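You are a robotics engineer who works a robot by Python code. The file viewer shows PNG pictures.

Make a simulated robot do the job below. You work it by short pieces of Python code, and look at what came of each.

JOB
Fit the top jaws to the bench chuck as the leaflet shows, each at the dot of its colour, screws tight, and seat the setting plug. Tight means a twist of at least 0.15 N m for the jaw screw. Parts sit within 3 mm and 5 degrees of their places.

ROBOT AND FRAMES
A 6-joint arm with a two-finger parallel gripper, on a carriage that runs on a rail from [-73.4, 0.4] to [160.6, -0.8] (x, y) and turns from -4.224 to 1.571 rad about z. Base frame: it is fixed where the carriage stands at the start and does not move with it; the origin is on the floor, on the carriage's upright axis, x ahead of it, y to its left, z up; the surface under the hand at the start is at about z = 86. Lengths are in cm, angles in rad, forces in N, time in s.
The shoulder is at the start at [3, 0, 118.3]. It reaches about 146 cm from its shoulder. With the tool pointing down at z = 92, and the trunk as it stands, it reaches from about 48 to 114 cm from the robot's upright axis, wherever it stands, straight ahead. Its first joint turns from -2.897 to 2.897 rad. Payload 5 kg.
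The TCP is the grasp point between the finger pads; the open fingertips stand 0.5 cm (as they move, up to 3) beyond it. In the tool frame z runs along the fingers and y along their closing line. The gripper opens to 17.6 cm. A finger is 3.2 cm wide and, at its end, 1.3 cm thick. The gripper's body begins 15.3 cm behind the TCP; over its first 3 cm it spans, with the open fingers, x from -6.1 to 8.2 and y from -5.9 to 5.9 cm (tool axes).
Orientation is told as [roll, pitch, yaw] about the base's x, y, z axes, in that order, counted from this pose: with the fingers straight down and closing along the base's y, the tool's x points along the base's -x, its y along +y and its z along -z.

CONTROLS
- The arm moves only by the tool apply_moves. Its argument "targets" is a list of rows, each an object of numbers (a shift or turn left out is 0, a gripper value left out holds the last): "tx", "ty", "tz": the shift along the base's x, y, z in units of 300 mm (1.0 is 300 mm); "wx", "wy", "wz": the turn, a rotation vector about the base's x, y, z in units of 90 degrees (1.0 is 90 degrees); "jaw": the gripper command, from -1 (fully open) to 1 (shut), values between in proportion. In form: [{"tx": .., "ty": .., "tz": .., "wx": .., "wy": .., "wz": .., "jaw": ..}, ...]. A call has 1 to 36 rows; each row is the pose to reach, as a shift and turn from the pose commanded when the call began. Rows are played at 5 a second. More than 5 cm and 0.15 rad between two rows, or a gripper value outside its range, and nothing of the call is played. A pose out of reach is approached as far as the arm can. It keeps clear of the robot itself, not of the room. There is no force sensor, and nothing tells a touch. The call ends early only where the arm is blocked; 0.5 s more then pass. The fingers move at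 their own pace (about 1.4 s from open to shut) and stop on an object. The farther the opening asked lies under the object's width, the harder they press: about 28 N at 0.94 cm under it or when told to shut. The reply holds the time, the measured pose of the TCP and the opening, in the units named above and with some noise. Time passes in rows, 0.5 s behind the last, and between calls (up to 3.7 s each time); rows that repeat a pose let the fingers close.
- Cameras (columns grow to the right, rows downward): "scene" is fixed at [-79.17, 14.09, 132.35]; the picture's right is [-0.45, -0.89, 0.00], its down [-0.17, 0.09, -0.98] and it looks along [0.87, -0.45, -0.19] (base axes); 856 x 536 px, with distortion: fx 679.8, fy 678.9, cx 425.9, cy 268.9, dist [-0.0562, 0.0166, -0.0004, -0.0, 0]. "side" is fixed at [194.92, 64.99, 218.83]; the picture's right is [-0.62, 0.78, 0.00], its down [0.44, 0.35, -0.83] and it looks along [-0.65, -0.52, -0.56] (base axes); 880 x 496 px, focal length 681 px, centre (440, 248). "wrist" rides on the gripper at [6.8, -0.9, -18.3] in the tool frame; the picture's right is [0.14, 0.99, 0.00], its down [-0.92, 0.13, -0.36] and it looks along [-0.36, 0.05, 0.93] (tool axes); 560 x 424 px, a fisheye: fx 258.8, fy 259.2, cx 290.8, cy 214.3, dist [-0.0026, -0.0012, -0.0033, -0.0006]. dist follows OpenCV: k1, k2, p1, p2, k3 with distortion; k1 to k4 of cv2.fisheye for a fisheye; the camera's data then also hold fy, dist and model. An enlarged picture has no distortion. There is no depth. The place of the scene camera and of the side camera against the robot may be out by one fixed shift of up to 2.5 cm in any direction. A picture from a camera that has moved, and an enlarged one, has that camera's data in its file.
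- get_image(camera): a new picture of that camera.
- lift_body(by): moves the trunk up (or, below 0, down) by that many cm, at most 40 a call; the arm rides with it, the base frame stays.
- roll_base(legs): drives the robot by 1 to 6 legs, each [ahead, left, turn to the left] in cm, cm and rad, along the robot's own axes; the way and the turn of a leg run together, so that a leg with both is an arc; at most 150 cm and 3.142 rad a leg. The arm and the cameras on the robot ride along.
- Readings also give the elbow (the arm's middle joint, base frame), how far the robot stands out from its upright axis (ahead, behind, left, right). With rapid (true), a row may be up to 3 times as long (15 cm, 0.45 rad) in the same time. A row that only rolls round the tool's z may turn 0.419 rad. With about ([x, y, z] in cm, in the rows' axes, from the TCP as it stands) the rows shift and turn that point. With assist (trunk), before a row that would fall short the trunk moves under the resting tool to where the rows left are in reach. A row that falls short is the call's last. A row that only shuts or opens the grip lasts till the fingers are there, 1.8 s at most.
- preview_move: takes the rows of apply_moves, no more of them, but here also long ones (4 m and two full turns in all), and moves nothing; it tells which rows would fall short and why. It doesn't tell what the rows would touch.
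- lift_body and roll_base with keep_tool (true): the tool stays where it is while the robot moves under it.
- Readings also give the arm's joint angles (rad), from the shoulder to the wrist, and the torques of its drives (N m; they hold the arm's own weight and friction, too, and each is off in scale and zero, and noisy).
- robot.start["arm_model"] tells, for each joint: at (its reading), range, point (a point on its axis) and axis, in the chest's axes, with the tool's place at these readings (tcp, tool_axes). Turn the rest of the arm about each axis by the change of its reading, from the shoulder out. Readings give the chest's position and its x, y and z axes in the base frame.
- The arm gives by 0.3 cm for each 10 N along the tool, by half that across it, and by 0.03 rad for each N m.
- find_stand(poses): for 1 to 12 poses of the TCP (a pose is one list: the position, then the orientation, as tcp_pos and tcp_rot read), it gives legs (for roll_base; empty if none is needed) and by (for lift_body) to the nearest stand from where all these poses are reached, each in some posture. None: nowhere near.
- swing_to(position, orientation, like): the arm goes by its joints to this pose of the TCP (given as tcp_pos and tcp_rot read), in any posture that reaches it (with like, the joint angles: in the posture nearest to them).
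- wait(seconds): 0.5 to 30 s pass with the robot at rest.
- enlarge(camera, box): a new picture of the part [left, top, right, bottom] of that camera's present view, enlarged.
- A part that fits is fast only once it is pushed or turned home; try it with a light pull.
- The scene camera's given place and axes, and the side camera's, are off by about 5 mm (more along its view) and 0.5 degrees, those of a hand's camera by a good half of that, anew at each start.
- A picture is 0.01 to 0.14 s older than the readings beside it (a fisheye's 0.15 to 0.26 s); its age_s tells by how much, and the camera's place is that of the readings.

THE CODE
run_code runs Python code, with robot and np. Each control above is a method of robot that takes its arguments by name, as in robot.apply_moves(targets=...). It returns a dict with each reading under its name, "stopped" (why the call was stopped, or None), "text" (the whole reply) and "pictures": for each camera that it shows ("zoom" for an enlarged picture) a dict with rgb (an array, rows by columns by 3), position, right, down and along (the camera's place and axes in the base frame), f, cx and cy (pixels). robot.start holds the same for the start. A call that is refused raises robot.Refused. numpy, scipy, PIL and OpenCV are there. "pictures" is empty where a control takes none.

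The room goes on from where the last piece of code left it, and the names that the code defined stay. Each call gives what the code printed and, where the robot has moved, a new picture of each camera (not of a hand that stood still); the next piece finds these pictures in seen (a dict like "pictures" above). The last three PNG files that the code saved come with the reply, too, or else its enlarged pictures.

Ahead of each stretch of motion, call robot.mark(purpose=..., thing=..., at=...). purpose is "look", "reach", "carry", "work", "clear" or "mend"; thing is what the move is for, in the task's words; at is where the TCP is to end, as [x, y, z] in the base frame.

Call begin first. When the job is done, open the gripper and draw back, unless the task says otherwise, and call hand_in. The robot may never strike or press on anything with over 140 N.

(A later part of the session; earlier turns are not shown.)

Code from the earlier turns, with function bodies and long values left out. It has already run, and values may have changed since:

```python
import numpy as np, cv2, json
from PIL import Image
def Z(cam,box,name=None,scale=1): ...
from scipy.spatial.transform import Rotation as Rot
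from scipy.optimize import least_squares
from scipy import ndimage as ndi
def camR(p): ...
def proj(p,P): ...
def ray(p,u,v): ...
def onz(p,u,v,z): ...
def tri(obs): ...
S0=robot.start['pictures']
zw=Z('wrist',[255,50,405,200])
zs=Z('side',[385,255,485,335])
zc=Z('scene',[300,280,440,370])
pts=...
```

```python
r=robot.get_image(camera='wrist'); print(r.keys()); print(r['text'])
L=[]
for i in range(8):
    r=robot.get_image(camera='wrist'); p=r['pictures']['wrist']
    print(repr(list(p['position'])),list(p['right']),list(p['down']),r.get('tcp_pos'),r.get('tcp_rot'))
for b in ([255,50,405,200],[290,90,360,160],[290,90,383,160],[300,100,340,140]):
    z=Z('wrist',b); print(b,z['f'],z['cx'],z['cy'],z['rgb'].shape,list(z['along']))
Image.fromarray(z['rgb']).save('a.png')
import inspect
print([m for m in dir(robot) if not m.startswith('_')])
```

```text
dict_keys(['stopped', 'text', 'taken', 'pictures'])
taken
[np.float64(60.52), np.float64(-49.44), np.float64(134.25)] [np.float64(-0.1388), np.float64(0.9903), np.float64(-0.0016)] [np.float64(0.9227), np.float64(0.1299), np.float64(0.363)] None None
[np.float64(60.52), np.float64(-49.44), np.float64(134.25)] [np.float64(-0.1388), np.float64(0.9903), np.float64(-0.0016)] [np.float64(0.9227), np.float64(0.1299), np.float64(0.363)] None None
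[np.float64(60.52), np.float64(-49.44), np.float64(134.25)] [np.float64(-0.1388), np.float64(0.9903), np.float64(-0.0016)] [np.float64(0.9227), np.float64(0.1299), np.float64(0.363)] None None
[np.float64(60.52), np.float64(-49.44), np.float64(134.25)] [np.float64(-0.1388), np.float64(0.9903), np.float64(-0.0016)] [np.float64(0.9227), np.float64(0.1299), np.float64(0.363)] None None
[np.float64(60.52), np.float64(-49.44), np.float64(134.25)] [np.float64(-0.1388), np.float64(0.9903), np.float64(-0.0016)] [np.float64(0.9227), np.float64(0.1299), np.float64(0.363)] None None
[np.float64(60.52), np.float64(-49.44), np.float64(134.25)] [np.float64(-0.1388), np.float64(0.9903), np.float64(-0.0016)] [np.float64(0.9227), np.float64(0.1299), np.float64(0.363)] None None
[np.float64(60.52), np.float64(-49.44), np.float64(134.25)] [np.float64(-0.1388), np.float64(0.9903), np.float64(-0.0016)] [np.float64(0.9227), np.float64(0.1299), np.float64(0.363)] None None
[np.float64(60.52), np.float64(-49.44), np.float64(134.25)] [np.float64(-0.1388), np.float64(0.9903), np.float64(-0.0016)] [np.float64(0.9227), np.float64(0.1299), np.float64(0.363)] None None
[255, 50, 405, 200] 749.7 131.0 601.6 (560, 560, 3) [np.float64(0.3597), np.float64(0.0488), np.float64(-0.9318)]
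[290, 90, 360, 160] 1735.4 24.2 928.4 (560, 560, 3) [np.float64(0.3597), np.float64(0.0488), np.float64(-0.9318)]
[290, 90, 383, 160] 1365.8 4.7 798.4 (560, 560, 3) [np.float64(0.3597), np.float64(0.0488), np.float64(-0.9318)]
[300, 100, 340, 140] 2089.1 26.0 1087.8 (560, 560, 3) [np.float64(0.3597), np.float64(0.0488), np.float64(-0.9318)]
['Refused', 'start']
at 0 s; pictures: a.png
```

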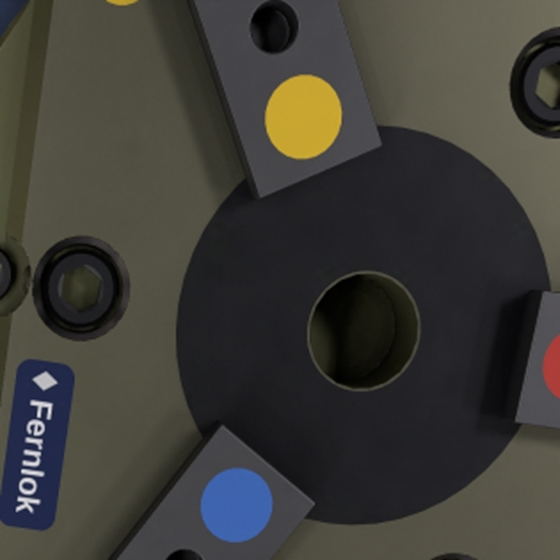

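```python
sA=Z('side',[385,255,485,335]); sB=Z('side',[330,280,430,375]); sC=Z('side',[425,200,525,290])
cA=Z('scene',[300,280,440,370]); cB=Z('scene',[420,315,560,400]); cC=Z('scene',[340,330,440,400])
wA=Z('wrist',[255,50,405,200]); wB=Z('wrist',[215,140,395,320]); wC=Z('wrist',[220,0,420,100])
man=[]
def addm(cam,p,s,d):
    for k,(u,v) in d.items(): man.append((cam,p,k,(u+.5)/s-.5,(v+.5)/s-.5))
addm('side',sA,1.5,dict(dY=(670,169),dR=(743,281),dB=(541,262),C=(652,264),pY=(685,110),sY=(676,143),sR=(780,299),pR=(828,322),sB=(496,273),pB=(440,286),pin1=(241,279),pin2=(560,605),pin3=(832,573),scr1=(931,150)))
addm('side',sB,1.5,dict(jB=(396,267),jY=(444,520),jR=(643,97),r1a=(828,444),r1b=(749,505),r1c=(668,568)))
addm('side',sC,1.5,dict(blk=(400,325),r2c=(713,372),r2b=(652,416),r2a=(590,462),keym=(903,624),plug=(513,80),scr2=(562,293)))
addm('scene',cA,1.5,dict(dY=(839,333),dR=(566,331),dB=(732,272),C=(714,355),jY=(273,125),jB=(736,143),jR=(926,244),r1c=(121,251),r1b=(167,284),r1a=(214,319),pin1=(1045,329),pin2=(280,364),pin3=(149,457),scr1=(830,545),pY=(955,353),sY=(890,343),pR=(432,350),sR=(507,339),pB=(748,238),sB=(739,257)))
addm('scene',cB,1.5,dict(blk=(698,328),r2a=(180,407),r2b=(275,466),r2c=(376,528),plug=(1045,140),scr2=(631,372)))
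addm('scene',cC,1.5,dict(keym=(392,542)))
addm('wrist',wA,2,dict(dY=(461,506),dR=(659,684),dB=(413,784),C=(504,659),pin1=(27,837),pin3=(863,948),scr1=(693,135),pY=(412,357),sY=(439,441),sR=(717,692),pR=(791,703),sB=(375,832),pB=(329,889)))
addm('wrist',wB,2,dict(jR=(236,308),jB=(202,685),jY=(491,930),r1a=(720,608),r1b=(696,712),r1c=(674,810),pin2=(814,384)))
addm('wrist',wC,2,dict(blk=(198,195),r2a=(533,368),r2b=(559,199),r2c=(587,14),keym=(939,461)))
# corrections: fixed cams: position shift (base) + rotation (camera frame); wrist: shift and rotation in the camera frame
CAL={'scene':np.zeros(6),'side':np.zeros(6),'wrist':np.zeros(6)}
def cor(p,cam,cal=None):
    c=(cal or CAL)[cam]; q=dict(p); R=camR(p)
    U,_,Vt=np.linalg.svd(R); R=U@Vt
    q['position']=p['position']+(R.T@c[:3] if cam=='wrist' else c[:3])
    R2=Rot.from_rotvec(c[3:6]).as_matrix()@R
    q['right'],q['down'],q['along']=R2
    return q
def BA0(obs,sig=1.0):
    names=sorted(set(o[2] for o in obs))
    X0=np.array([tri([(cor(o[1],o[0]),o[3],o[4]) for o in obs if o[2]==n])[0] for n in names]); ix={n:i for i,n in enumerate(names)}
    def res(x):
        cal={'scene':x[0:6],'side':x[6:12],'wrist':x[12:18]}; sh=x[18:21]; X=x[21:].reshape(-1,3)
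        cache={}; r=[]
        for cam,p,n,u,v in obs:
            if id(p) not in cache: cache[id(p)]=cor(p,cam,cal)
            r+=list((proj(cache[id(p)],X[ix[n]])[0]-[u,v])/sig)
        for c in('scene','side'): r+=list((cal[c][:3]-sh)/0.45)+list(cal[c][3:]/0.006)
        r+=list(cal['wrist'][:3]/0.2)+list(cal['wrist'][3:]/0.0035)+list(sh/1.2)
        for grp in (('dY','dR','dB','pY','pR','pB','sY','sR','sB'),('jY','jR','jB'),('r1a','r1b','r1c','r2a','r2b','r2c')):
            z=np.array([X[ix[g],2] for g in grp if g in ix]); 
            if grp[0]=='r1a': r+=list((z[:3]-z[:3].mean())/0.02)+list((z[3:]-z[3:].mean())/0.02)
            else: r+=list((z-z.mean())/0.02)
        return np.array(r)
    s=least_squares(res,np.r_[np.zeros(21),X0.ravel()],loss='soft_l1',f_scale=2)
    x=s.x; cov=np.linalg.inv(s.jac.T@s.jac)
    return {'scene':x[0:6],'side':x[6:12],'wrist':x[12:18]},{n:x[21:].reshape(-1,3)[i] for n,i in ix.items()},s,np.sqrt(np.diag(cov))
CAL,PT,s,sd=BA0(man)
print(CAL,s.x[18:21],np.sqrt(np.mean(s.fun[:2*len(man)]**2)),sd[:24])
for k,v in PT.items(): print(k,v)
Image.fromarray(zw['rgb'][:8,:8]).save('a.png')
```

```text
{'scene': array([ 1.32 ,  0.975,  0.133,  0.   ,  0.002, -0.006]), 'side': array([ 1.009,  1.294,  0.596, -0.006, -0.001,  0.003]), 'wrist': array([-0.023, -0.032, -0.003, -0.   ,  0.   , -0.003])} [1.091 1.063 0.338] 0.18886143803043925 [0.422 0.43  0.354 0.002 0.002 0.002 0.454 0.52  0.489 0.002 0.002 0.003 0.199 0.199 0.198 0.002 0.003 0.002 0.43  0.491 0.457 0.219 0.235 0.227]
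C [ 60.578 -42.89   91.114]
blk [ 35.542 -58.751  88.753]
dB [ 64.041 -44.9    92.256]
dR [ 60.635 -38.891  92.257]
dY [ 57.127 -44.865  92.259]
jB [ 87.637 -55.096  89.586]
jR [ 73.756 -55.007  89.583]
jY [ 96.822 -43.472  89.578]
keym [ 37.899 -31.096  86.733]
pB [ 67.163 -46.71   92.252]
pR [ 60.628 -35.294  92.249]
pY [ 54.028 -46.654  92.259]
pin1 [ 67.421 -55.649  88.517]
pin2 [ 74.094 -35.829  88.49 ]
pin3 [ 67.299 -29.951  88.469]
plug [ 25.216 -60.647  95.551]
r1a [ 83.219 -36.98   87.448]
r1b [ 87.612 -37.012  87.449]
r1c [ 92.004 -37.017  87.448]
r2a [ 38.001 -46.772  88.05 ]
r2b [ 33.606 -46.747  88.048]
r2c [ 29.22  -46.728  88.045]
sB [ 65.443 -45.703  92.252]
sR [ 60.635 -37.307  92.255]
sY [ 55.758 -45.666  92.252]
scr1 [ 47.906 -40.444  89.892]
scr2 [ 30.583 -53.821  89.929]
at 0 s; pictures: a.png
```

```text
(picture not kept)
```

```python
from PIL import ImageDraw
def cur(cam):
    return robot.get_image(camera=cam)['pictures'][cam]
def ZA(cam,P,half=None,base=None):
    base=base or (cur(cam) if cam=='wrist' else S0[cam])
    u,v=proj(cor(base,cam),P)[0]; H,W=base['rgb'].shape[:2]
    if cam=='wrist': hw=hh=half or 30
    else: hw=half or W/12; hh=hw*H/W
    b=[max(0,u-hw),max(0,v-hh),min(W,u+hw),min(H,v+hh)]
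    p=Z(cam,[int(round(t)) for t in b]); q=cor(p,cam); q['raw']=p; q['cam']=cam
    return q
def crop(q,P,half,out=600,lines=(),pts=(),gamma=1.0,grid=False):
    c=proj(q,P)[0]; d=np.linalg.norm(np.array(P)-q['position']); hp=half*q['f']/(camR(q)[2]@(np.array(P)-q['position']))
    s=out/(2*hp); M=np.array([[s,0,out/2-s*c[0]],[0,s,out/2-s*c[1]]])
    im=cv2.warpAffine(q['rgb'],M,(out,out),flags=cv2.INTER_CUBIC)
    if gamma!=1: im=(255*(im/255.)**gamma).astype(np.uint8)
    im=np.ascontiguousarray(im)
    for i,l in enumerate(lines):
        uv=proj(q,l)@M[:,:2].T+M[:,2]
        cv2.polylines(im,[np.round(uv*16).astype(np.int32)],False,(0,255,0),1,cv2.LINE_AA,4)
    for t in pts:
        uv=(proj(q,t)@M[:,:2].T+M[:,2])[0]; cv2.drawMarker(im,tuple(int(round(a)) for a in uv),(255,0,255),cv2.MARKER_CROSS,10,1)
    crop.M=M
    return im
def circ(C,r,ax=(0,0,1),n=48):
    ax=np.array(ax,float); ax/=np.linalg.norm(ax); a=np.cross(ax,[1,0,0] if abs(ax[0])<.9 else [0,1,0]); a/=np.linalg.norm(a); b=np.cross(ax,a)
    t=np.linspace(0,2*np.pi,n+1); return np.array(C,float)+r*(np.outer(np.cos(t),a)+np.outer(np.sin(t),b))
def boxl(O,R,lo,hi):
    L=[]; c=lambda i,j,k: np.array(O)+R@np.array([(lo,hi)[i][0],(lo,hi)[j][1],(lo,hi)[k][2]])
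    for a in(0,1):
        for b in(0,1):
            L+= [np.array([c(0,a,b),c(1,a,b)]),np.array([c(a,0,b),c(a,1,b)]),np.array([c(a,b,0),c(a,b,1)])]
    return L
def Rz(a): return Rot.from_rotvec([0,0,a]).as_matrix()
def save(ims,name,cols=None):
    cols=cols or len(ims); rows=[]
    for i in range(0,len(ims),cols):
        r=list(ims[i:i+cols]); r+= [np.zeros_like(ims[0])]*(cols-len(r)); rows.append(np.hstack(r))
    Image.fromarray(np.vstack(rows)).save(name)
def ortho(q,C,half,out=600,gamma=1.0,ang=0):
    t=(np.arange(out)-(out-1)/2)*2*half/out; a,b=np.meshgrid(t,-t)
    Pw=np.array(C)+np.c_[a.ravel(),b.ravel(),0*a.ravel()]@Rz(ang).T
    uv=proj(q,Pw).reshape(out,out,2).astype(np.float32)
    im=cv2.remap(q['rgb'],uv[...,0],uv[...,1],cv2.INTER_CUBIC)
    if gamma!=1: im=(255*(im/255.)**gamma).astype(np.uint8)
    return im
TZ=86.0
ims=[]
for cam in('scene','side','wrist'):
    P=PT['jY']+[-2,0,-1.5]; q=ZA(cam,P); ims.append(crop(q,P,4.5,500))
for cam in('scene','side','wrist'):
    P=PT['scr1']+[0,0,-1.8]; q=ZA(cam,P); ims.append(crop(q,P,2.5,500,gamma=.6,lines=[circ(PT['scr1'],.65),circ(PT['scr1']-[0,0,.8],.65),circ(PT['scr1']-[0,0,3.9],.4)]))
save(ims,'a.png',3)
ims=[]
for cam in('scene','side','wrist'):
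    P=PT['pin3']+[0,0,-1.2]; q=ZA(cam,P); ims.append(crop(q,P,2,500,lines=[circ(PT['pin3'],.4),circ(PT['pin3']-[0,0,2.5],.5)]))
for cam in('scene','side','wrist'):
    P=(PT['pR']+PT['sR'])/2; q=ZA(cam,P); ims.append(crop(q,P,2.5,500,gamma=.6,lines=[circ(PT['pR'],.5),circ(PT['sR'],.4)]))
save(ims,'b.png',3)
```

```text
at 0 s; pictures: a.png, b.png
```

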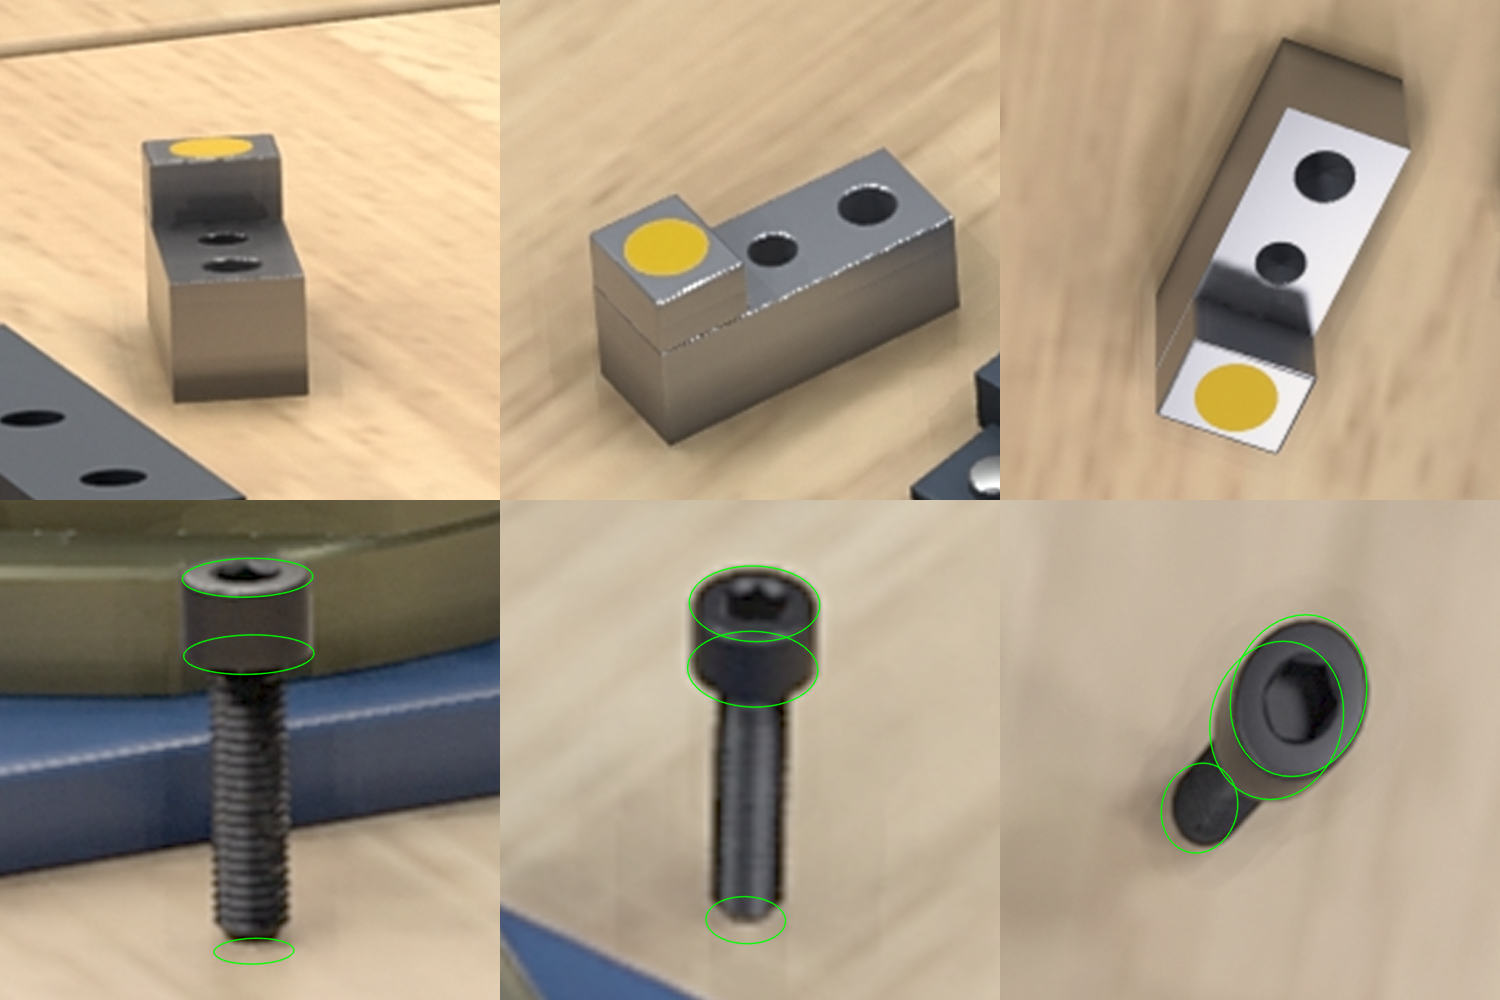

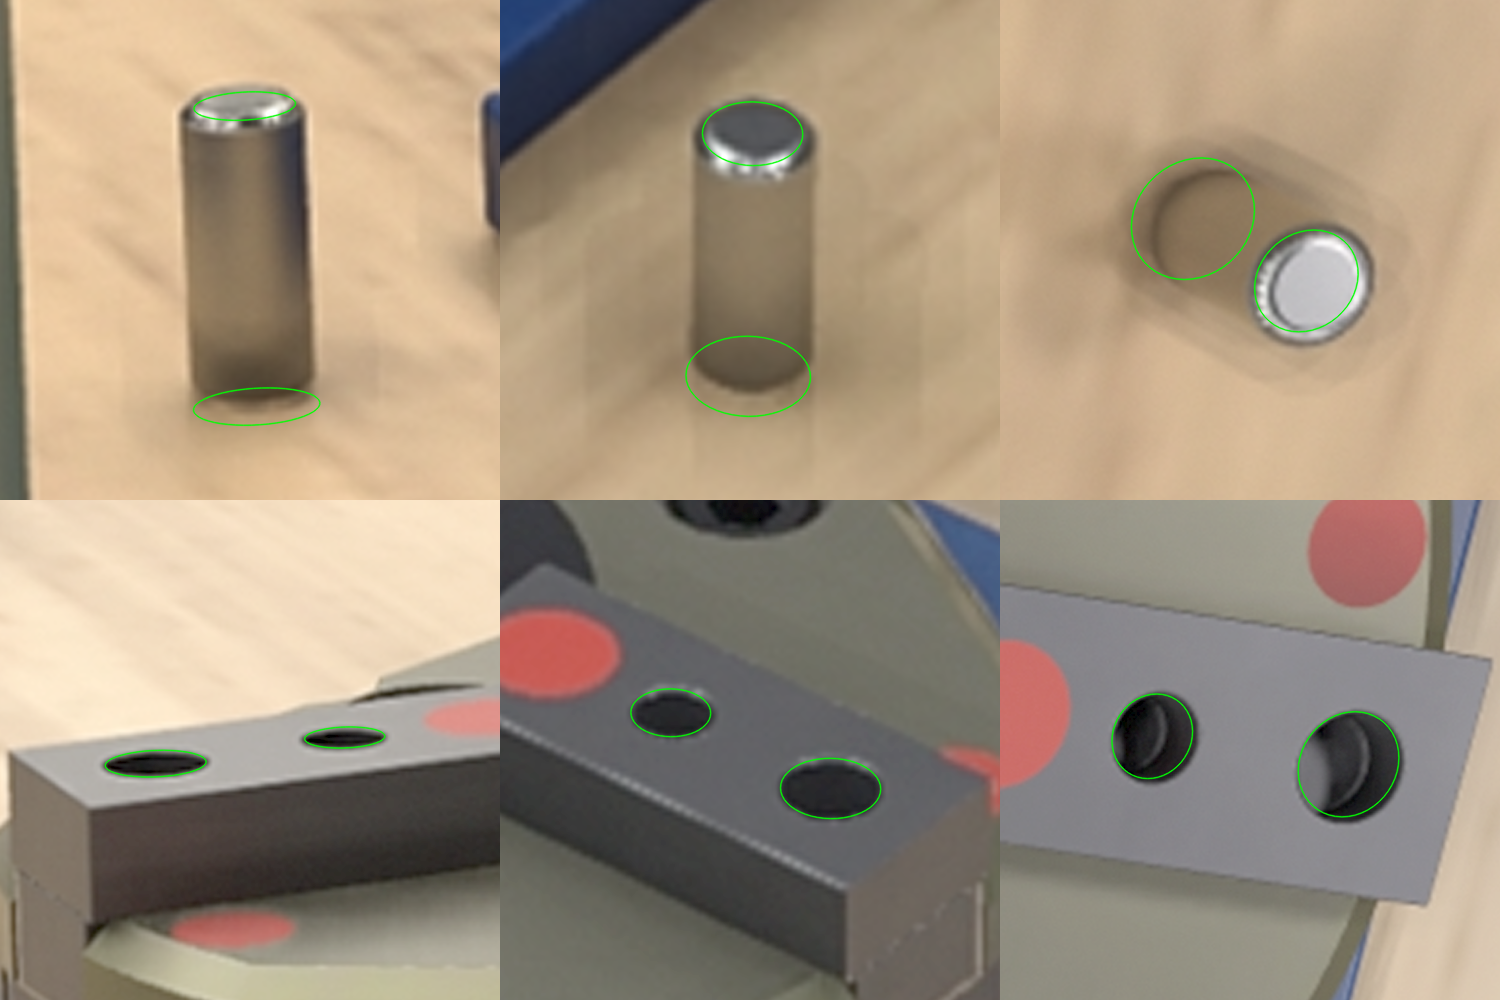

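```python
P=PT['jY']+[-2,0,-1.5]; Q={};MM={}
for cam in('scene','side','wrist'):
    Q[cam]=ZA(cam,P); crop(Q[cam],P,4.5,500); MM[cam]=crop.M
def un(M,u,v): return ((u-M[0,2])/M[0,0],(v-M[1,2])/M[1,1])
def T3(sc=None,si=None,wr=None):
    o=[]
    for cam,t,off in(('scene',sc,0),('side',si,500),('wrist',wr,1000)):
        if t: o.append((Q[cam],)+un(MM[cam],t[0]-off,t[1]))
    return tri(o)
J={}
J['lt1']=T3((170,281),(953,217),(1410,151)); J['lt2']=T3((305,277),(885,148),(1287,107))
J['b1']=T3((174,402),(958,308),(1403,80)); J['b2']=T3((308,395),None,(1284,38))
J['ph']=T3((231,264),(867,205),(1324,177)); J['sh']=T3((223,238),(772,249),(1280,263))
J['s1']=T3((149,163),(743,265),(1315,378)); J['s2']=T3((281,158),(677,195),(1197,340))
J['s3']=T3((142,141),(660,303),(1277,452)); J['s4']=T3((273,135),(591,235),(1158,412))
ax=(J['ph'][0]-J['sh'][0]); a=np.arctan2(*( (J['lt1'][0]+J['lt2'][0]-J['s3'][0]-J['s4'][0])[[1,0]])); print(np.degrees(a))
for k,(X,e) in J.items(): print(k,X,Rz(a).T@(X-J['ph'][0]),np.round(e,3))
ims=[]
for cam in('scene','side','wrist'):
    P=PT['keym']+[-1,-1,0]; q=ZA(cam,P,half=40 if cam=='wrist' else None); ims.append(crop(q,P,6.5,500,gamma=.6))
save(ims,'a.png',3)
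q=ZA('wrist',PT['keym']+[-1,-1,0],half=35)
save([ortho(q,[37,-32,86.4],6,900,gamma=.5)],'b.png')
ims=[]
for cam in('scene','side'):
    P=np.array([67.13,-48.63,122]); q=ZA(cam,P,half=90); ims.append(crop(q,P,14,750))
save(ims,'c.png')
```

```text
165.59183439199194
lt1 [ 92.118 -41.026  88.377] [ 1.075 -1.18   0.003] [0.034 0.032 0.013]
lt2 [ 91.507 -43.309  88.335] [ 1.099  1.183 -0.039] [0.039 0.033 0.037]
b1 [ 92.128 -41.022  86.184] [ 1.066 -1.187 -2.19 ] [0.032 0.009 0.028]
b2 [ 91.533 -43.31   86.174] [ 1.073  1.178 -2.2  ] [0.03 0.03]
ph [ 92.866 -42.437  88.374] [0. 0. 0.] [0.011 0.014 0.014]
sh [ 94.788 -42.945  88.376] [-1.988  0.014  0.002] [0.017 0.01  0.016]
s1 [ 96.294 -42.113  89.524] [-3.24  -1.166  1.15 ] [0.014 0.023 0.011]
s2 [ 95.701 -44.348  89.522] [-3.221  1.146  1.149] [0.07  0.032 0.066]
s3 [ 97.959 -42.542  89.55 ] [-4.959 -1.165  1.176] [0.011 0.029 0.024]
s4 [ 97.396 -44.807  89.515] [-4.978  1.168  1.142] [0.05  0.032 0.033]
at 0 s; pictures: a.png, b.png, c.png
```

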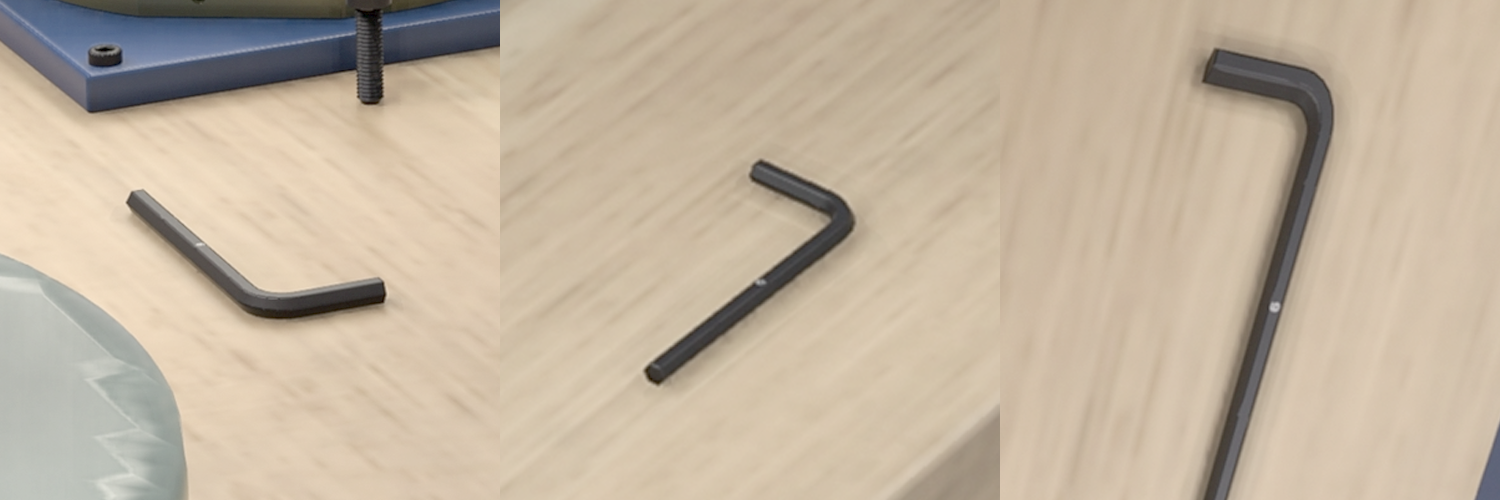

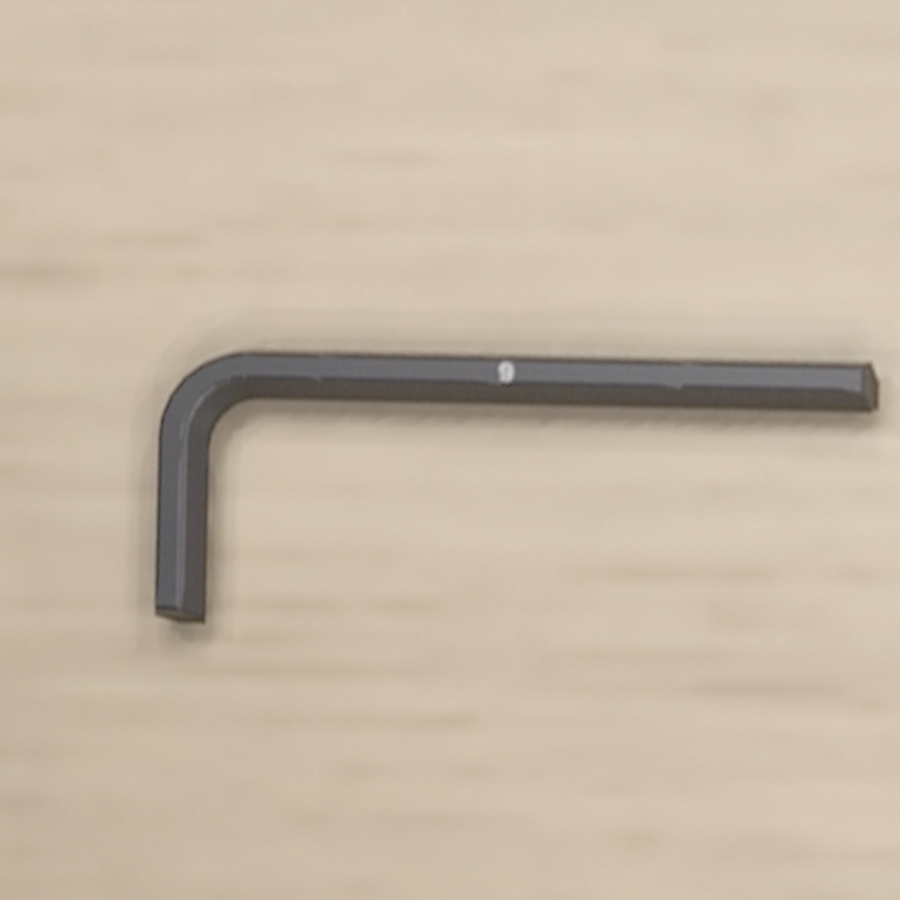

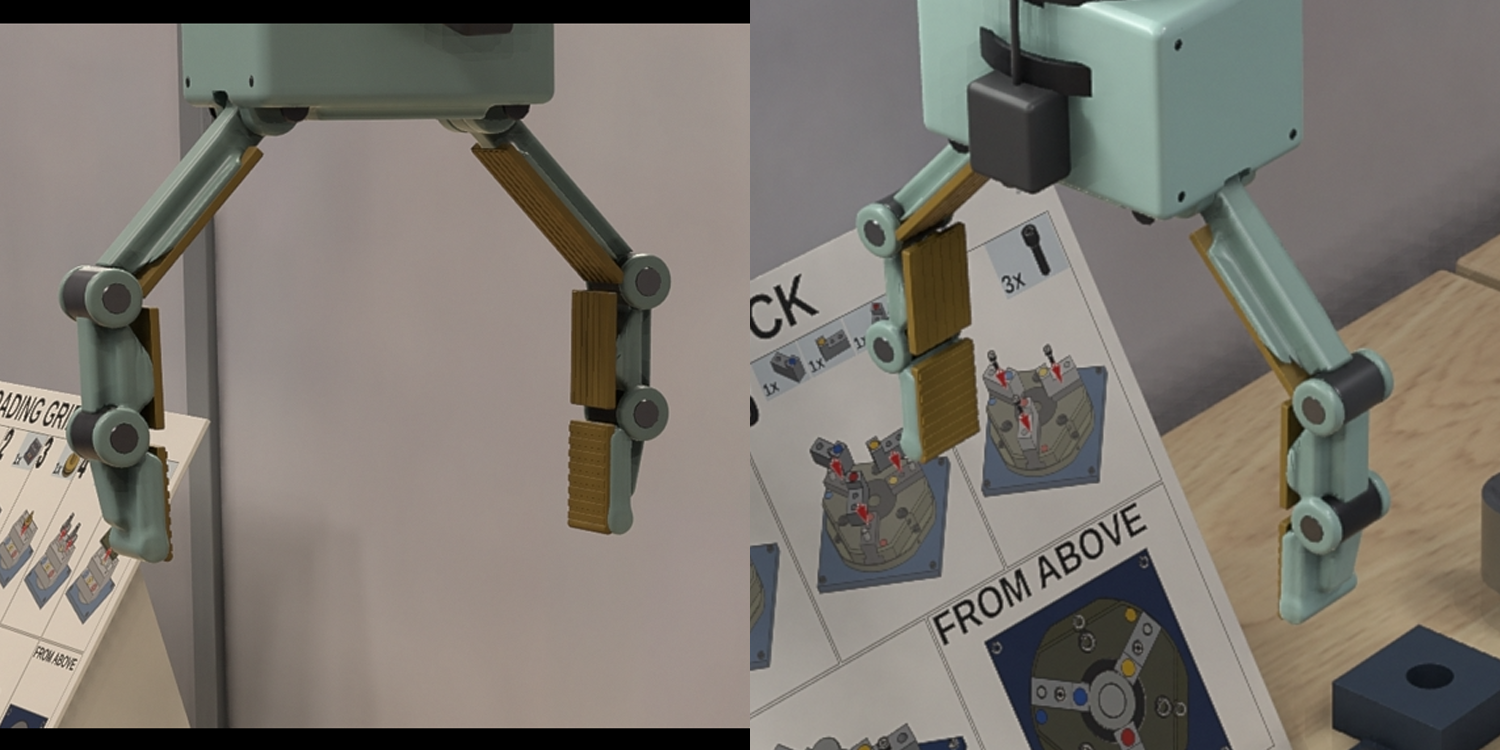

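```python
import time
R0=np.diag([-1.,1,-1]); TZ=86.17
def RT(yaw=0,tilt=0):   # tool axes; tilt about the tool's own y (closing line)
    return Rz(yaw)@R0@Rot.from_rotvec([0,tilt,0]).as_matrix()
def Rread(rpy): return Rot.from_euler('xyz',rpy).as_matrix()@R0
def rpyof(R): return Rot.from_matrix(R@R0.T).as_euler('xyz')
ST={'p':np.array([67.13,-48.63,116.04]),'R':RT(0),'w':17.6,'last':robot.start}
LOG=[]
def jawv(w): return float(np.clip(1-2*w/17.6,-1,1))
def plan(wps,acc=45.,p0=None,R_0=None,w0=None):
    # wps: dicts p,R,w,v (cm/s on the way to it),r (corner radius), om (rad/s)
    P=[ST['p'] if p0 is None else np.array(p0)]; Rs=[ST['R'] if R_0 is None else R_0]; W=[ST['w'] if w0 is None else w0]; V=[None]; Rad=[0]; OM=[None]
    for w in wps:
        P.append(np.array(w.get('p',P[-1]),float)); Rs.append(w.get('R',Rs[-1])); W.append(w.get('w',W[-1])); V.append(w.get('v',22.)); Rad.append(w.get('r',0)); OM.append(w.get('om',0.70))
    n=len(P)-1; dR=[Rot.from_matrix(Rs[i+1]@Rs[i].T).as_rotvec() for i in range(n)]
    Ls=[max(np.linalg.norm(P[i+1]-P[i]),1e-3) for i in range(n)]
    Le=[max(Ls[i],np.linalg.norm(dR[i])*12,abs(W[i+1]-W[i])*.5) for i in range(n)]
    def at(i,t): return P[i]+(P[i+1]-P[i])*t, dR[i]*t, W[i]+(W[i+1]-W[i])*t
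    D=[]
    for i in range(n):
        t0=min(Rad[i]/Ls[i],.5) if i>0 else 0; t1=1-min(Rad[i+1]/Ls[i],.5) if i<n-1 else 1
        for t in np.linspace(t0,t1,60,endpoint=(i==n-1)):
            p,r,w=at(i,t); D.append((p,Rot.from_rotvec(r).as_matrix()@Rs[i],w,V[i+1],OM[i+1]))
        if i<n-1 and Rad[i+1]>0:
            t2=min(Rad[i+1]/Ls[i+1],.5); a=at(i,t1); c=at(i+1,t2)
            for s in np.linspace(0,1,40,endpoint=False):
                b=((1-s)**2,2*s*(1-s),s*s)
                r=b[0]*dR[i]*(t1-1)+b[2]*c[1]
                D.append((b[0]*a[0]+b[1]*P[i+1]+b[2]*c[0],Rot.from_rotvec(r).as_matrix()@Rs[i+1],b[0]*a[2]+b[1]*W[i+1]+b[2]*c[2],V[i+1]*(1-s)+V[i+2]*s,min(OM[i+1],OM[i+2])))
    ds=[];vm=[]
    for a,b in zip(D[:-1],D[1:]):
        dp=np.linalg.norm(b[0]-a[0]); da=np.linalg.norm(Rot.from_matrix(b[1]@a[1].T).as_rotvec()); dw=abs(b[2]-a[2])
        d=max(dp,da*12,dw*.5,1e-7); dt=max(dp/a[3],da/a[4],dw/12.,1e-9); ds.append(d); vm.append(d/dt)
    ds=np.array(ds); v=np.r_[0,np.minimum(vm[:-1],vm[1:]),0]
    for i in range(len(ds)): v[i+1]=min(v[i+1],np.sqrt(v[i]**2+2*acc*ds[i]))
    for i in range(len(ds)-1,-1,-1): v[i]=min(v[i],np.sqrt(v[i+1]**2+2*acc*ds[i]))
    T=np.r_[0,np.cumsum(2*ds/np.maximum(v[:-1]+v[1:],1e-6))]; N=max(1,int(np.ceil(T[-1]/0.2)))
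    out=[]
    for t in np.linspace(0,T[-1],N+1)[1:]:
        i=min(np.searchsorted(T,t,side='right')-1,len(D)-2); s=np.clip((t-T[i])/max(T[i+1]-T[i],1e-12),0,1); a,b=D[i],D[i+1]
        out.append((a[0]+(b[0]-a[0])*s,Rot.from_rotvec(Rot.from_matrix(b[1]@a[1].T).as_rotvec()*s).as_matrix()@a[1],a[2]+(b[2]-a[2])*s))
    return out
def torows(poses,p0=None,R_0=None):
    p0=ST['p'] if p0 is None else p0; R_0=ST['R'] if R_0 is None else R_0
    rows=[]; prev=np.zeros(3)
    for p,R,w in poses:
        d=(p-p0)/30; r=Rot.from_matrix(R@R_0.T).as_rotvec(); a=np.linalg.norm(r)
        if a>1e-6:
            c=[r/a*(a+2*np.pi*k) for k in(-1,0,1)]; r=min(c,key=lambda t:np.linalg.norm(t-prev))
        prev=r; r=r/(np.pi/2)
        rows.append(dict(tx=float(d[0]),ty=float(d[1]),tz=float(d[2]),wx=float(r[0]),wy=float(r[1]),wz=float(r[2]),jaw=jawv(w)))
    return rows
def show(r):
    p=np.array(r['tcp_pos']); e=Rot.from_matrix(Rread(r['tcp_rot'])@ST['R'].T).as_rotvec()
    print('t',r['t'],'tcp',p,'d',p-ST['p'],'rot',r['tcp_rot'],'e',e,'w',r['grip_width'],'stop',r['stopped'],'\n  q',r['joint angles'],'tau',r['joint torques'])
def play(poses,quiet=False,**kw):
    for i in range(0,len(poses),36):
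        ch=poses[i:i+36]; r=robot.apply_moves(targets=torows(ch),**kw); ST['last']=r
        ST['p'],ST['R'],ST['w']=np.array(ch[-1][0]),ch[-1][1],ch[-1][2]
        LOG.append((ST['p'].copy(),ST['R'].copy(),ST['w'],{k:v for k,v in r.items() if k!='pictures'}))
        if r['stopped']:
            print('STOPPED',r['text']); break
    if not quiet: show(r)
    return r
def go(*wps,extra=(),quiet=False,acc=45.): 
    return play(plan(list(wps),acc=acc)+list(extra),quiet)
def prev(poses):
    idx=np.unique(np.linspace(0,len(poses)-1,min(36,len(poses))).round().astype(int))
    r=robot.preview_move(targets=torows([poses[i] for i in idx])); print(len(poses),r['text'])
for nm,p in(('pin1',PT['pin1']),('pin3',PT['pin3']),('jY',PT['jY']),('key',PT['keym']),('plug',PT['plug']),('pY',PT['pY'])):
    print(nm); prev(plan([dict(p=p+[0,0,3],w=3)]))
# leaflet corners
a=Z('scene',[410,200,570,350]); b=Z('side',[290,180,440,310]); a=cor(a,'scene'); b=cor(b,'side')
print(tri([(a,327,30),(b,181,146)]),tri([(a,157,382),(b,337,474)]),tri([(a,428,522),(b,670,262)]))
Image.fromarray(zw['rgb'][:8,:8]).save('a.png')
```

```text
pin1
9 every row is in reach
pin3
10 every row is in reach
jY
12 every row is in reach
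key
13 every row is in reach
plug
14 every row is in reach
pY
9 every row is in reach
(array([ 83.332, -78.002, 112.603]), [0.0037574909237558514, 0.0037574909237369615]) (array([ 83.341, -63.245,  86.596]), [0.09626910481165313, 0.09626910481163774]) (array([ 42.339, -61.56 ,  87.146]), [0.02024143413399998, 0.020241434133984472])
at 0 s; pictures: scene, wrist, side, a.png
```

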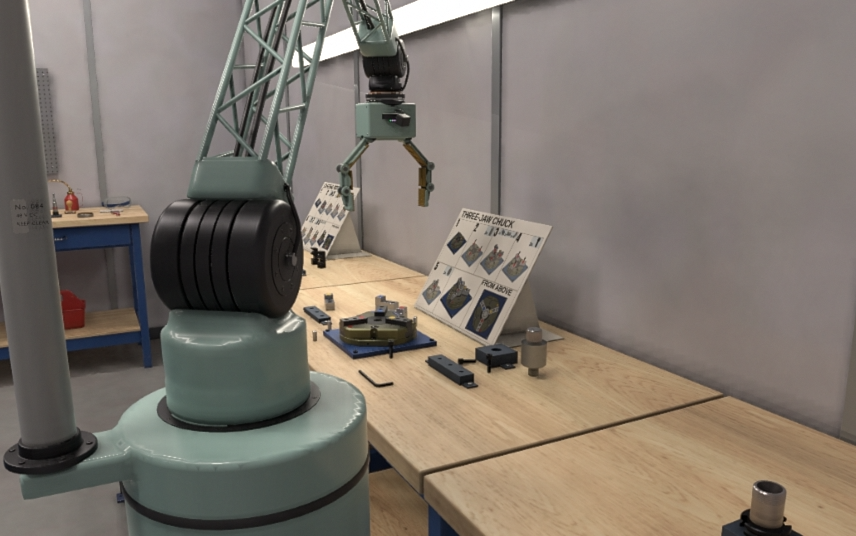

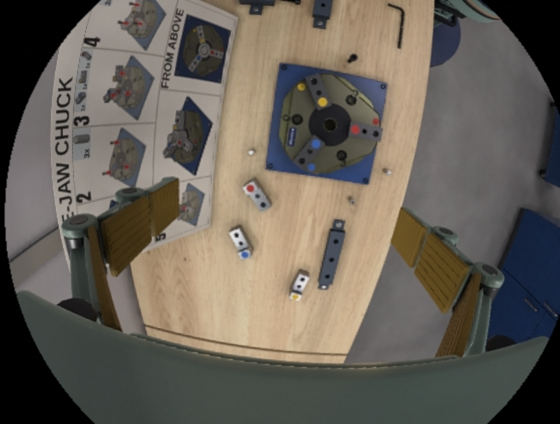

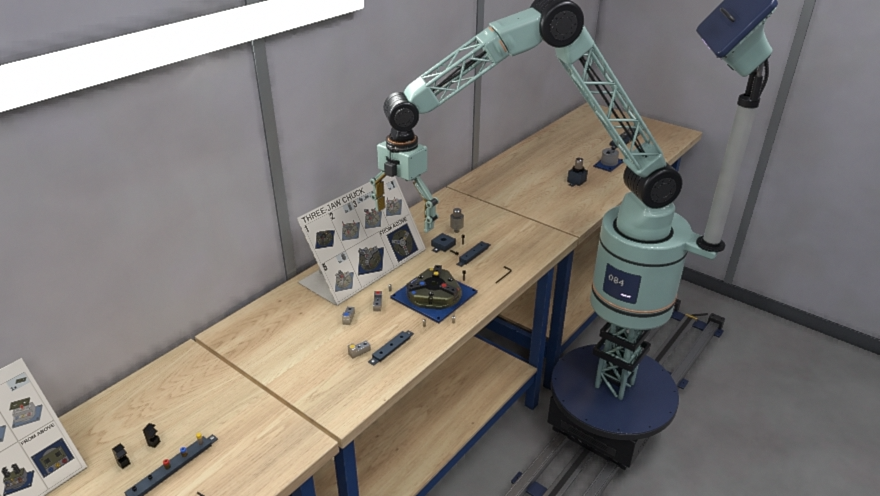

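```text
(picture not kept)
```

```python
def sample(q,Pw):
    if 'fl' not in q: q['fl']=cv2.GaussianBlur(q['rgb'].astype(np.float32),(0,0),0.6)
    uv=proj(q,Pw.reshape(-1,3)).astype(np.float32)
    H,W=q['rgb'].shape[:2]; ok=(uv[:,0]>1)&(uv[:,0]<W-2)&(uv[:,1]>1)&(uv[:,1]<H-2)
    v=np.stack([ndi.map_coordinates(q['fl'][...,c],[uv[:,1],uv[:,0]],order=1,mode='nearest') for c in range(3)],-1)
    return v.reshape(Pw.shape),ok.reshape(Pw.shape[:-1])
def fitcirc(q,C,r,win=0.2,n=72,fixr=False,sect=None,R=None):
    C=np.array(C,float); t=np.linspace(0,2*np.pi,n,endpoint=False) if sect is None else np.linspace(sect[0],sect[1],n)
    R=np.eye(3) if R is None else R
    d2=np.c_[np.cos(t),np.sin(t)]; d=d2@R[:,:2].T
    for w in (win,win*.6,win*.35):
        s=np.linspace(-w,w,41); Pw=C+d[:,None,:]*(r+s)[None,:,None]
        v,ok=sample(q,Pw); g=np.linalg.norm(np.gradient(v,axis=1),axis=2); g=ndi.gaussian_filter1d(g,1.,axis=1)
        ok=ok.all(1)
        if ok.sum()<n*.6: return None
        gm=g.max(1); ww=np.clip(g-0.7*gm[:,None],0,None); k=g.argmax(1); ww*=np.abs(np.arange(41)[None]-k[:,None])<=8
        e=r+(ww*s).sum(1)/np.maximum(ww.sum(1),1e-9); E=d2*e[:,None]; wt=np.clip(gm/np.median(gm),0,1)*ok
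        f=least_squares(lambda x: wt*(np.linalg.norm(E-x[:2],axis=1)-(r if fixr else x[2])),[0,0,r],loss='cauchy',f_scale=0.012)
        C=C+R[:,:2]@f.x[:2]; r=r if fixr else f.x[2]
    return C,r,float(np.median(np.abs(f.fun)))
RAD={'dY':.7,'dR':.7,'dB':.7,'pY':.53,'pR':.53,'pB':.53,'sY':.43,'sR':.43,'sB':.43,'jY':.72,'jR':.72,'jB':.72,'r1a':.53,'r1b':.53,'r1c':.53,'r2a':.43,'r2b':.43,'r2c':.43,'blk':1.05}
# body dots and holes of the loose jaws, first guesses
wA2=cor(wA,'wrist'); wB2=cor(wB,'wrist')
for k,(u,v) in dict(bY=(331,399),bR=(797,619),bB=(384,929)).items(): PT[k]=onz(wA2,u/2,v/2,91.1); RAD[k]=.6
for k,(u,v) in dict(hsR=(277,352),hpR=(310,401),hpB=(155,573),hsB=(181,620),hpY=(532,827),hsY=(511,867)).items(): PT[k]=onz(wB2,u/2,v/2,88.375); RAD[k]=.53 if k[1]=='p' else .43
OBS=[]; VIEWS={}
def gather(cam,names,view=None,half=None,verbose=True,win=.2):
    base=cur(cam) if cam=='wrist' else S0[cam]; got=[]; zs=[]
    if cam=='wrist': VIEWS[view]=dict(base=base,p=ST['p'].copy(),R=ST['R'].copy())
    for k in names:
        q=None
        for z in zs:
            uv=proj(z,circ(PT[k],RAD[k]+.3,n=8)); H,W=z['rgb'].shape[:2]
            if (uv>4).all() and (uv[:,0]<W-4).all() and (uv[:,1]<H-4).all(): q=z;break
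        if q is None:
            u,v=proj(cor(base,cam),PT[k])[0]; H,W=base['rgb'].shape[:2]
            if not(8<u<W-8 and 8<v<H-8): continue
            q=ZA(cam,PT[k],half=half,base=base); zs.append(q)
        f=fitcirc(q,PT[k],RAD[k],win=win)
        if f is None: continue
        good=f[2]<0.015 and abs(f[1]-RAD[k])<.06
        if verbose: print(cam,k,(f[0]-PT[k])[:2],'r %.3f e %.3f'%f[1:],'' if good else 'BAD')
        if good:
            u,v=proj(q,f[0])[0]; raw={a:b for a,b in q['raw'].items() if a!='rgb'}; got.append((cam,raw,k,u,v,view))
    return got
allf=list(RAD)
OBS+=gather('wrist',allf,'v0')
OBS+=gather('side',[k for k in allf if k not in('bR','hsB')])
OBS+=gather('scene',['dY','dR','dB','pY','pR','pB','sY','sR','sB','jY','jR','jB','r1a','r1b','r1c','r2a','r2b','r2c','blk','bR'],win=.3)
def nopic(): Image.fromarray(np.zeros((4,4,3),np.uint8)).save('a.png')
nopic()
```

```text
wrist dY [0.021 0.015] r 0.698 e 0.001 
wrist dR [0.012 0.038] r 0.698 e 0.001 
wrist dB [0.04  0.026] r 0.697 e 0.002 
wrist pY [0.009 0.019] r 0.536 e 0.002 
wrist pR [0.038 0.038] r 0.538 e 0.003 
wrist pB [0.027 0.021] r 0.530 e 0.002 
wrist sY [0.01  0.026] r 0.433 e 0.003 
wrist sR [0.022 0.052] r 0.434 e 0.003 
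wrist sB [0.022 0.022] r 0.430 e 0.002 
wrist jY [0.046 0.011] r 0.741 e 0.002 
wrist jR [0.034 0.011] r 0.741 e 0.002 
wrist jB [0.045 0.016] r 0.742 e 0.002 
wrist r1a [0.018 0.012] r 0.558 e 0.002 
wrist r1b [0.024 0.024] r 0.558 e 0.002 
wrist r1c [0.028 0.01 ] r 0.557 e 0.002 
wrist bY [ 0.012 -0.001] r 0.597 e 0.001 
wrist bR [0.023 0.034] r 0.595 e 0.002 
wrist bB [-0.015 -0.001] r 0.599 e 0.001 
wrist hsR [ 0.009 -0.011] r 0.458 e 0.003 
wrist hpR [ 0.016 -0.024] r 0.537 e 0.002 
wrist hpB [0.001 0.   ] r 0.544 e 0.002 
wrist hsB [-0.016 -0.005] r 0.459 e 0.002 
wrist hpY [ 0.003 -0.008] r 0.544 e 0.002 
wrist hsY [0.017 0.011] r 0.458 e 0.002 
side dY [-0.002  0.011] r 0.710 e 0.008 
side dR [-0.018  0.018] r 0.711 e 0.009 
side dB [-0.002  0.011] r 0.704 e 0.007 
side pY [0.    0.037] r 0.498 e 0.010 
side pR [0.036 0.029] r 0.499 e 0.008 
side pB [0.016 0.026] r 0.504 e 0.009 
side sY [-0.003  0.024] r 0.393 e 0.014 
side sR [0.017 0.044] r 0.402 e 0.011 
side sB [0.006 0.022] r 0.398 e 0.011 
side jY [0.032 0.024] r 0.747 e 0.005 
side jR [0.023 0.04 ] r 0.731 e 0.008 
side jB [0.034 0.042] r 0.739 e 0.007 
side r1a [-0.004  0.003] r 0.544 e 0.005 
side r1b [-0.003  0.013] r 0.545 e 0.004 
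side r1c [-0.001 -0.002] r 0.547 e 0.006 
side r2a [0.012 0.016] r 0.415 e 0.008 
side r2b [0.004 0.007] r 0.410 e 0.008 
side r2c [-0.008  0.003] r 0.408 e 0.006 
side blk [0.02  0.025] r 1.087 e 0.009 
side bY [0.012 0.019] r 0.606 e 0.009 
side bB [-0.016  0.024] r 0.605 e 0.009 
side hsR [0.02  0.032] r 0.421 e 0.015 BAD
side hpR [0.018 0.014] r 0.514 e 0.013 
side hpB [-0.006  0.04 ] r 0.513 e 0.012 
side hpY [0.016 0.021] r 0.520 e 0.009 
side hsY [0.03  0.046] r 0.434 e 0.010 
scene dY [-0.024  0.008] r 0.704 e 0.009 
scene dR [-0.045  0.009] r 0.703 e 0.014 
scene dB [ 0.02  -0.005] r 0.701 e 0.018 BAD
scene pY [-0.092  0.043] r 0.510 e 0.011 
scene pR [-0.088  0.032] r 0.517 e 0.015 
scene pB [-0.032  0.016] r 0.511 e 0.018 BAD
scene sY [-0.076  0.038] r 0.415 e 0.010 
scene sR [-0.093  0.048] r 0.422 e 0.009 
scene sB [-0.044  0.02 ] r 0.419 e 0.010 
scene jY [-0.088  0.018] r 0.761 e 0.020 BAD
scene jR [-0.095  0.044] r 0.737 e 0.015 
scene jB [0.002 0.025] r 0.802 e 0.036 BAD
scene r1a [-0.075  0.001] r 0.548 e 0.009 
scene r1b [-0.053  0.008] r 0.546 e 0.012 
scene r1c [-0.036 -0.01 ] r 0.546 e 0.010 
scene r2a [-0.09   0.043] r 0.419 e 0.006 
scene r2b [-0.039  0.014] r 0.420 e 0.006 
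scene r2c [-0.048  0.015] r 0.422 e 0.003 
scene blk [-0.021  0.034] r 1.092 e 0.006 
scene bR [-0.182  0.091] r 0.622 e 0.017 BAD
at 0 s; pictures: none, as the robot has not moved
```

```python
def cor(p,cam,cal=None):
    c=(cal or CAL)[cam]; q=dict(p); R=camR(p); q.pop('fl',None)
    U,_,Vt=np.linalg.svd(R); R=U@Vt
    q['position']=p['position']+(R.T@c[:3] if cam=='wrist' else c[:3])
    q['right'],q['down'],q['along']=Rot.from_rotvec(c[3:6]).as_matrix()@R
    q['cx']=p['cx']-.5; q['cy']=p['cy']-.5
    return q
REF={}
for k in('pin1','pin2','pin3','scr1','scr2','plug','keym','jR','jB','jY'):
    REF[k]={c:ZA(c,PT[k]-[0,0,1]) for c in('scene','side')}
tgt=PT['pin1']*[1,1,0]+[0,0,93.5]
robot.mark(purpose='reach',thing='pin',at=[float(tgt[0]),float(tgt[1]),90.5])
r=go(dict(p=tgt+[0,0,6],w=3.0,r=5),dict(p=tgt,v=12))
print(r['text'])
```

```text
t 2.5 tcp [ 67.56 -55.68  93.38] d [ 0.139 -0.031 -0.12 ] rot [-0.001, 0.001, 0.002] e [-0.001  0.001  0.002] w 3.0 stop None 
  q [0.71, 0.826, 0.0, 1.593, -0.002, 0.724, -0.71] tau [6.06, -48.16, -2.69, -16.17, 0.37, -0.72, 0.79]
t: 2.5
tcp_pos: [67.56, -55.68, 93.38]
tcp_rot: [-0.001, 0.001, 0.002]
grip_width: 3.0
joint angles: [0.71, 0.826, 0.0, 1.593, -0.002, 0.724, -0.71]
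joint torques: [6.06, -48.16, -2.69, -16.17, 0.37, -0.72, 0.79]
elbow: [41.49, -33.02, 158.91]
joints allow a turn about the tool's z of: [3.665, -2.269]
trunk travel left (down, up): [-15.0, 20.0]
robot x, y, heading: [0.09, -0.07, -0.005]
stands out: [183.7, 96.4, 31.7, 62.7]
chest position: [-0.0, -0.06, 118.37]
chest axes: [[1.0, 0.0, 0.0], [0.0, 1.0, 0.0], [0.0, 0.0, 1.0]]
at 2 s; pictures: scene, wrist, side, 110_zoom.png, 111_zoom.png, 112_zoom.png
```

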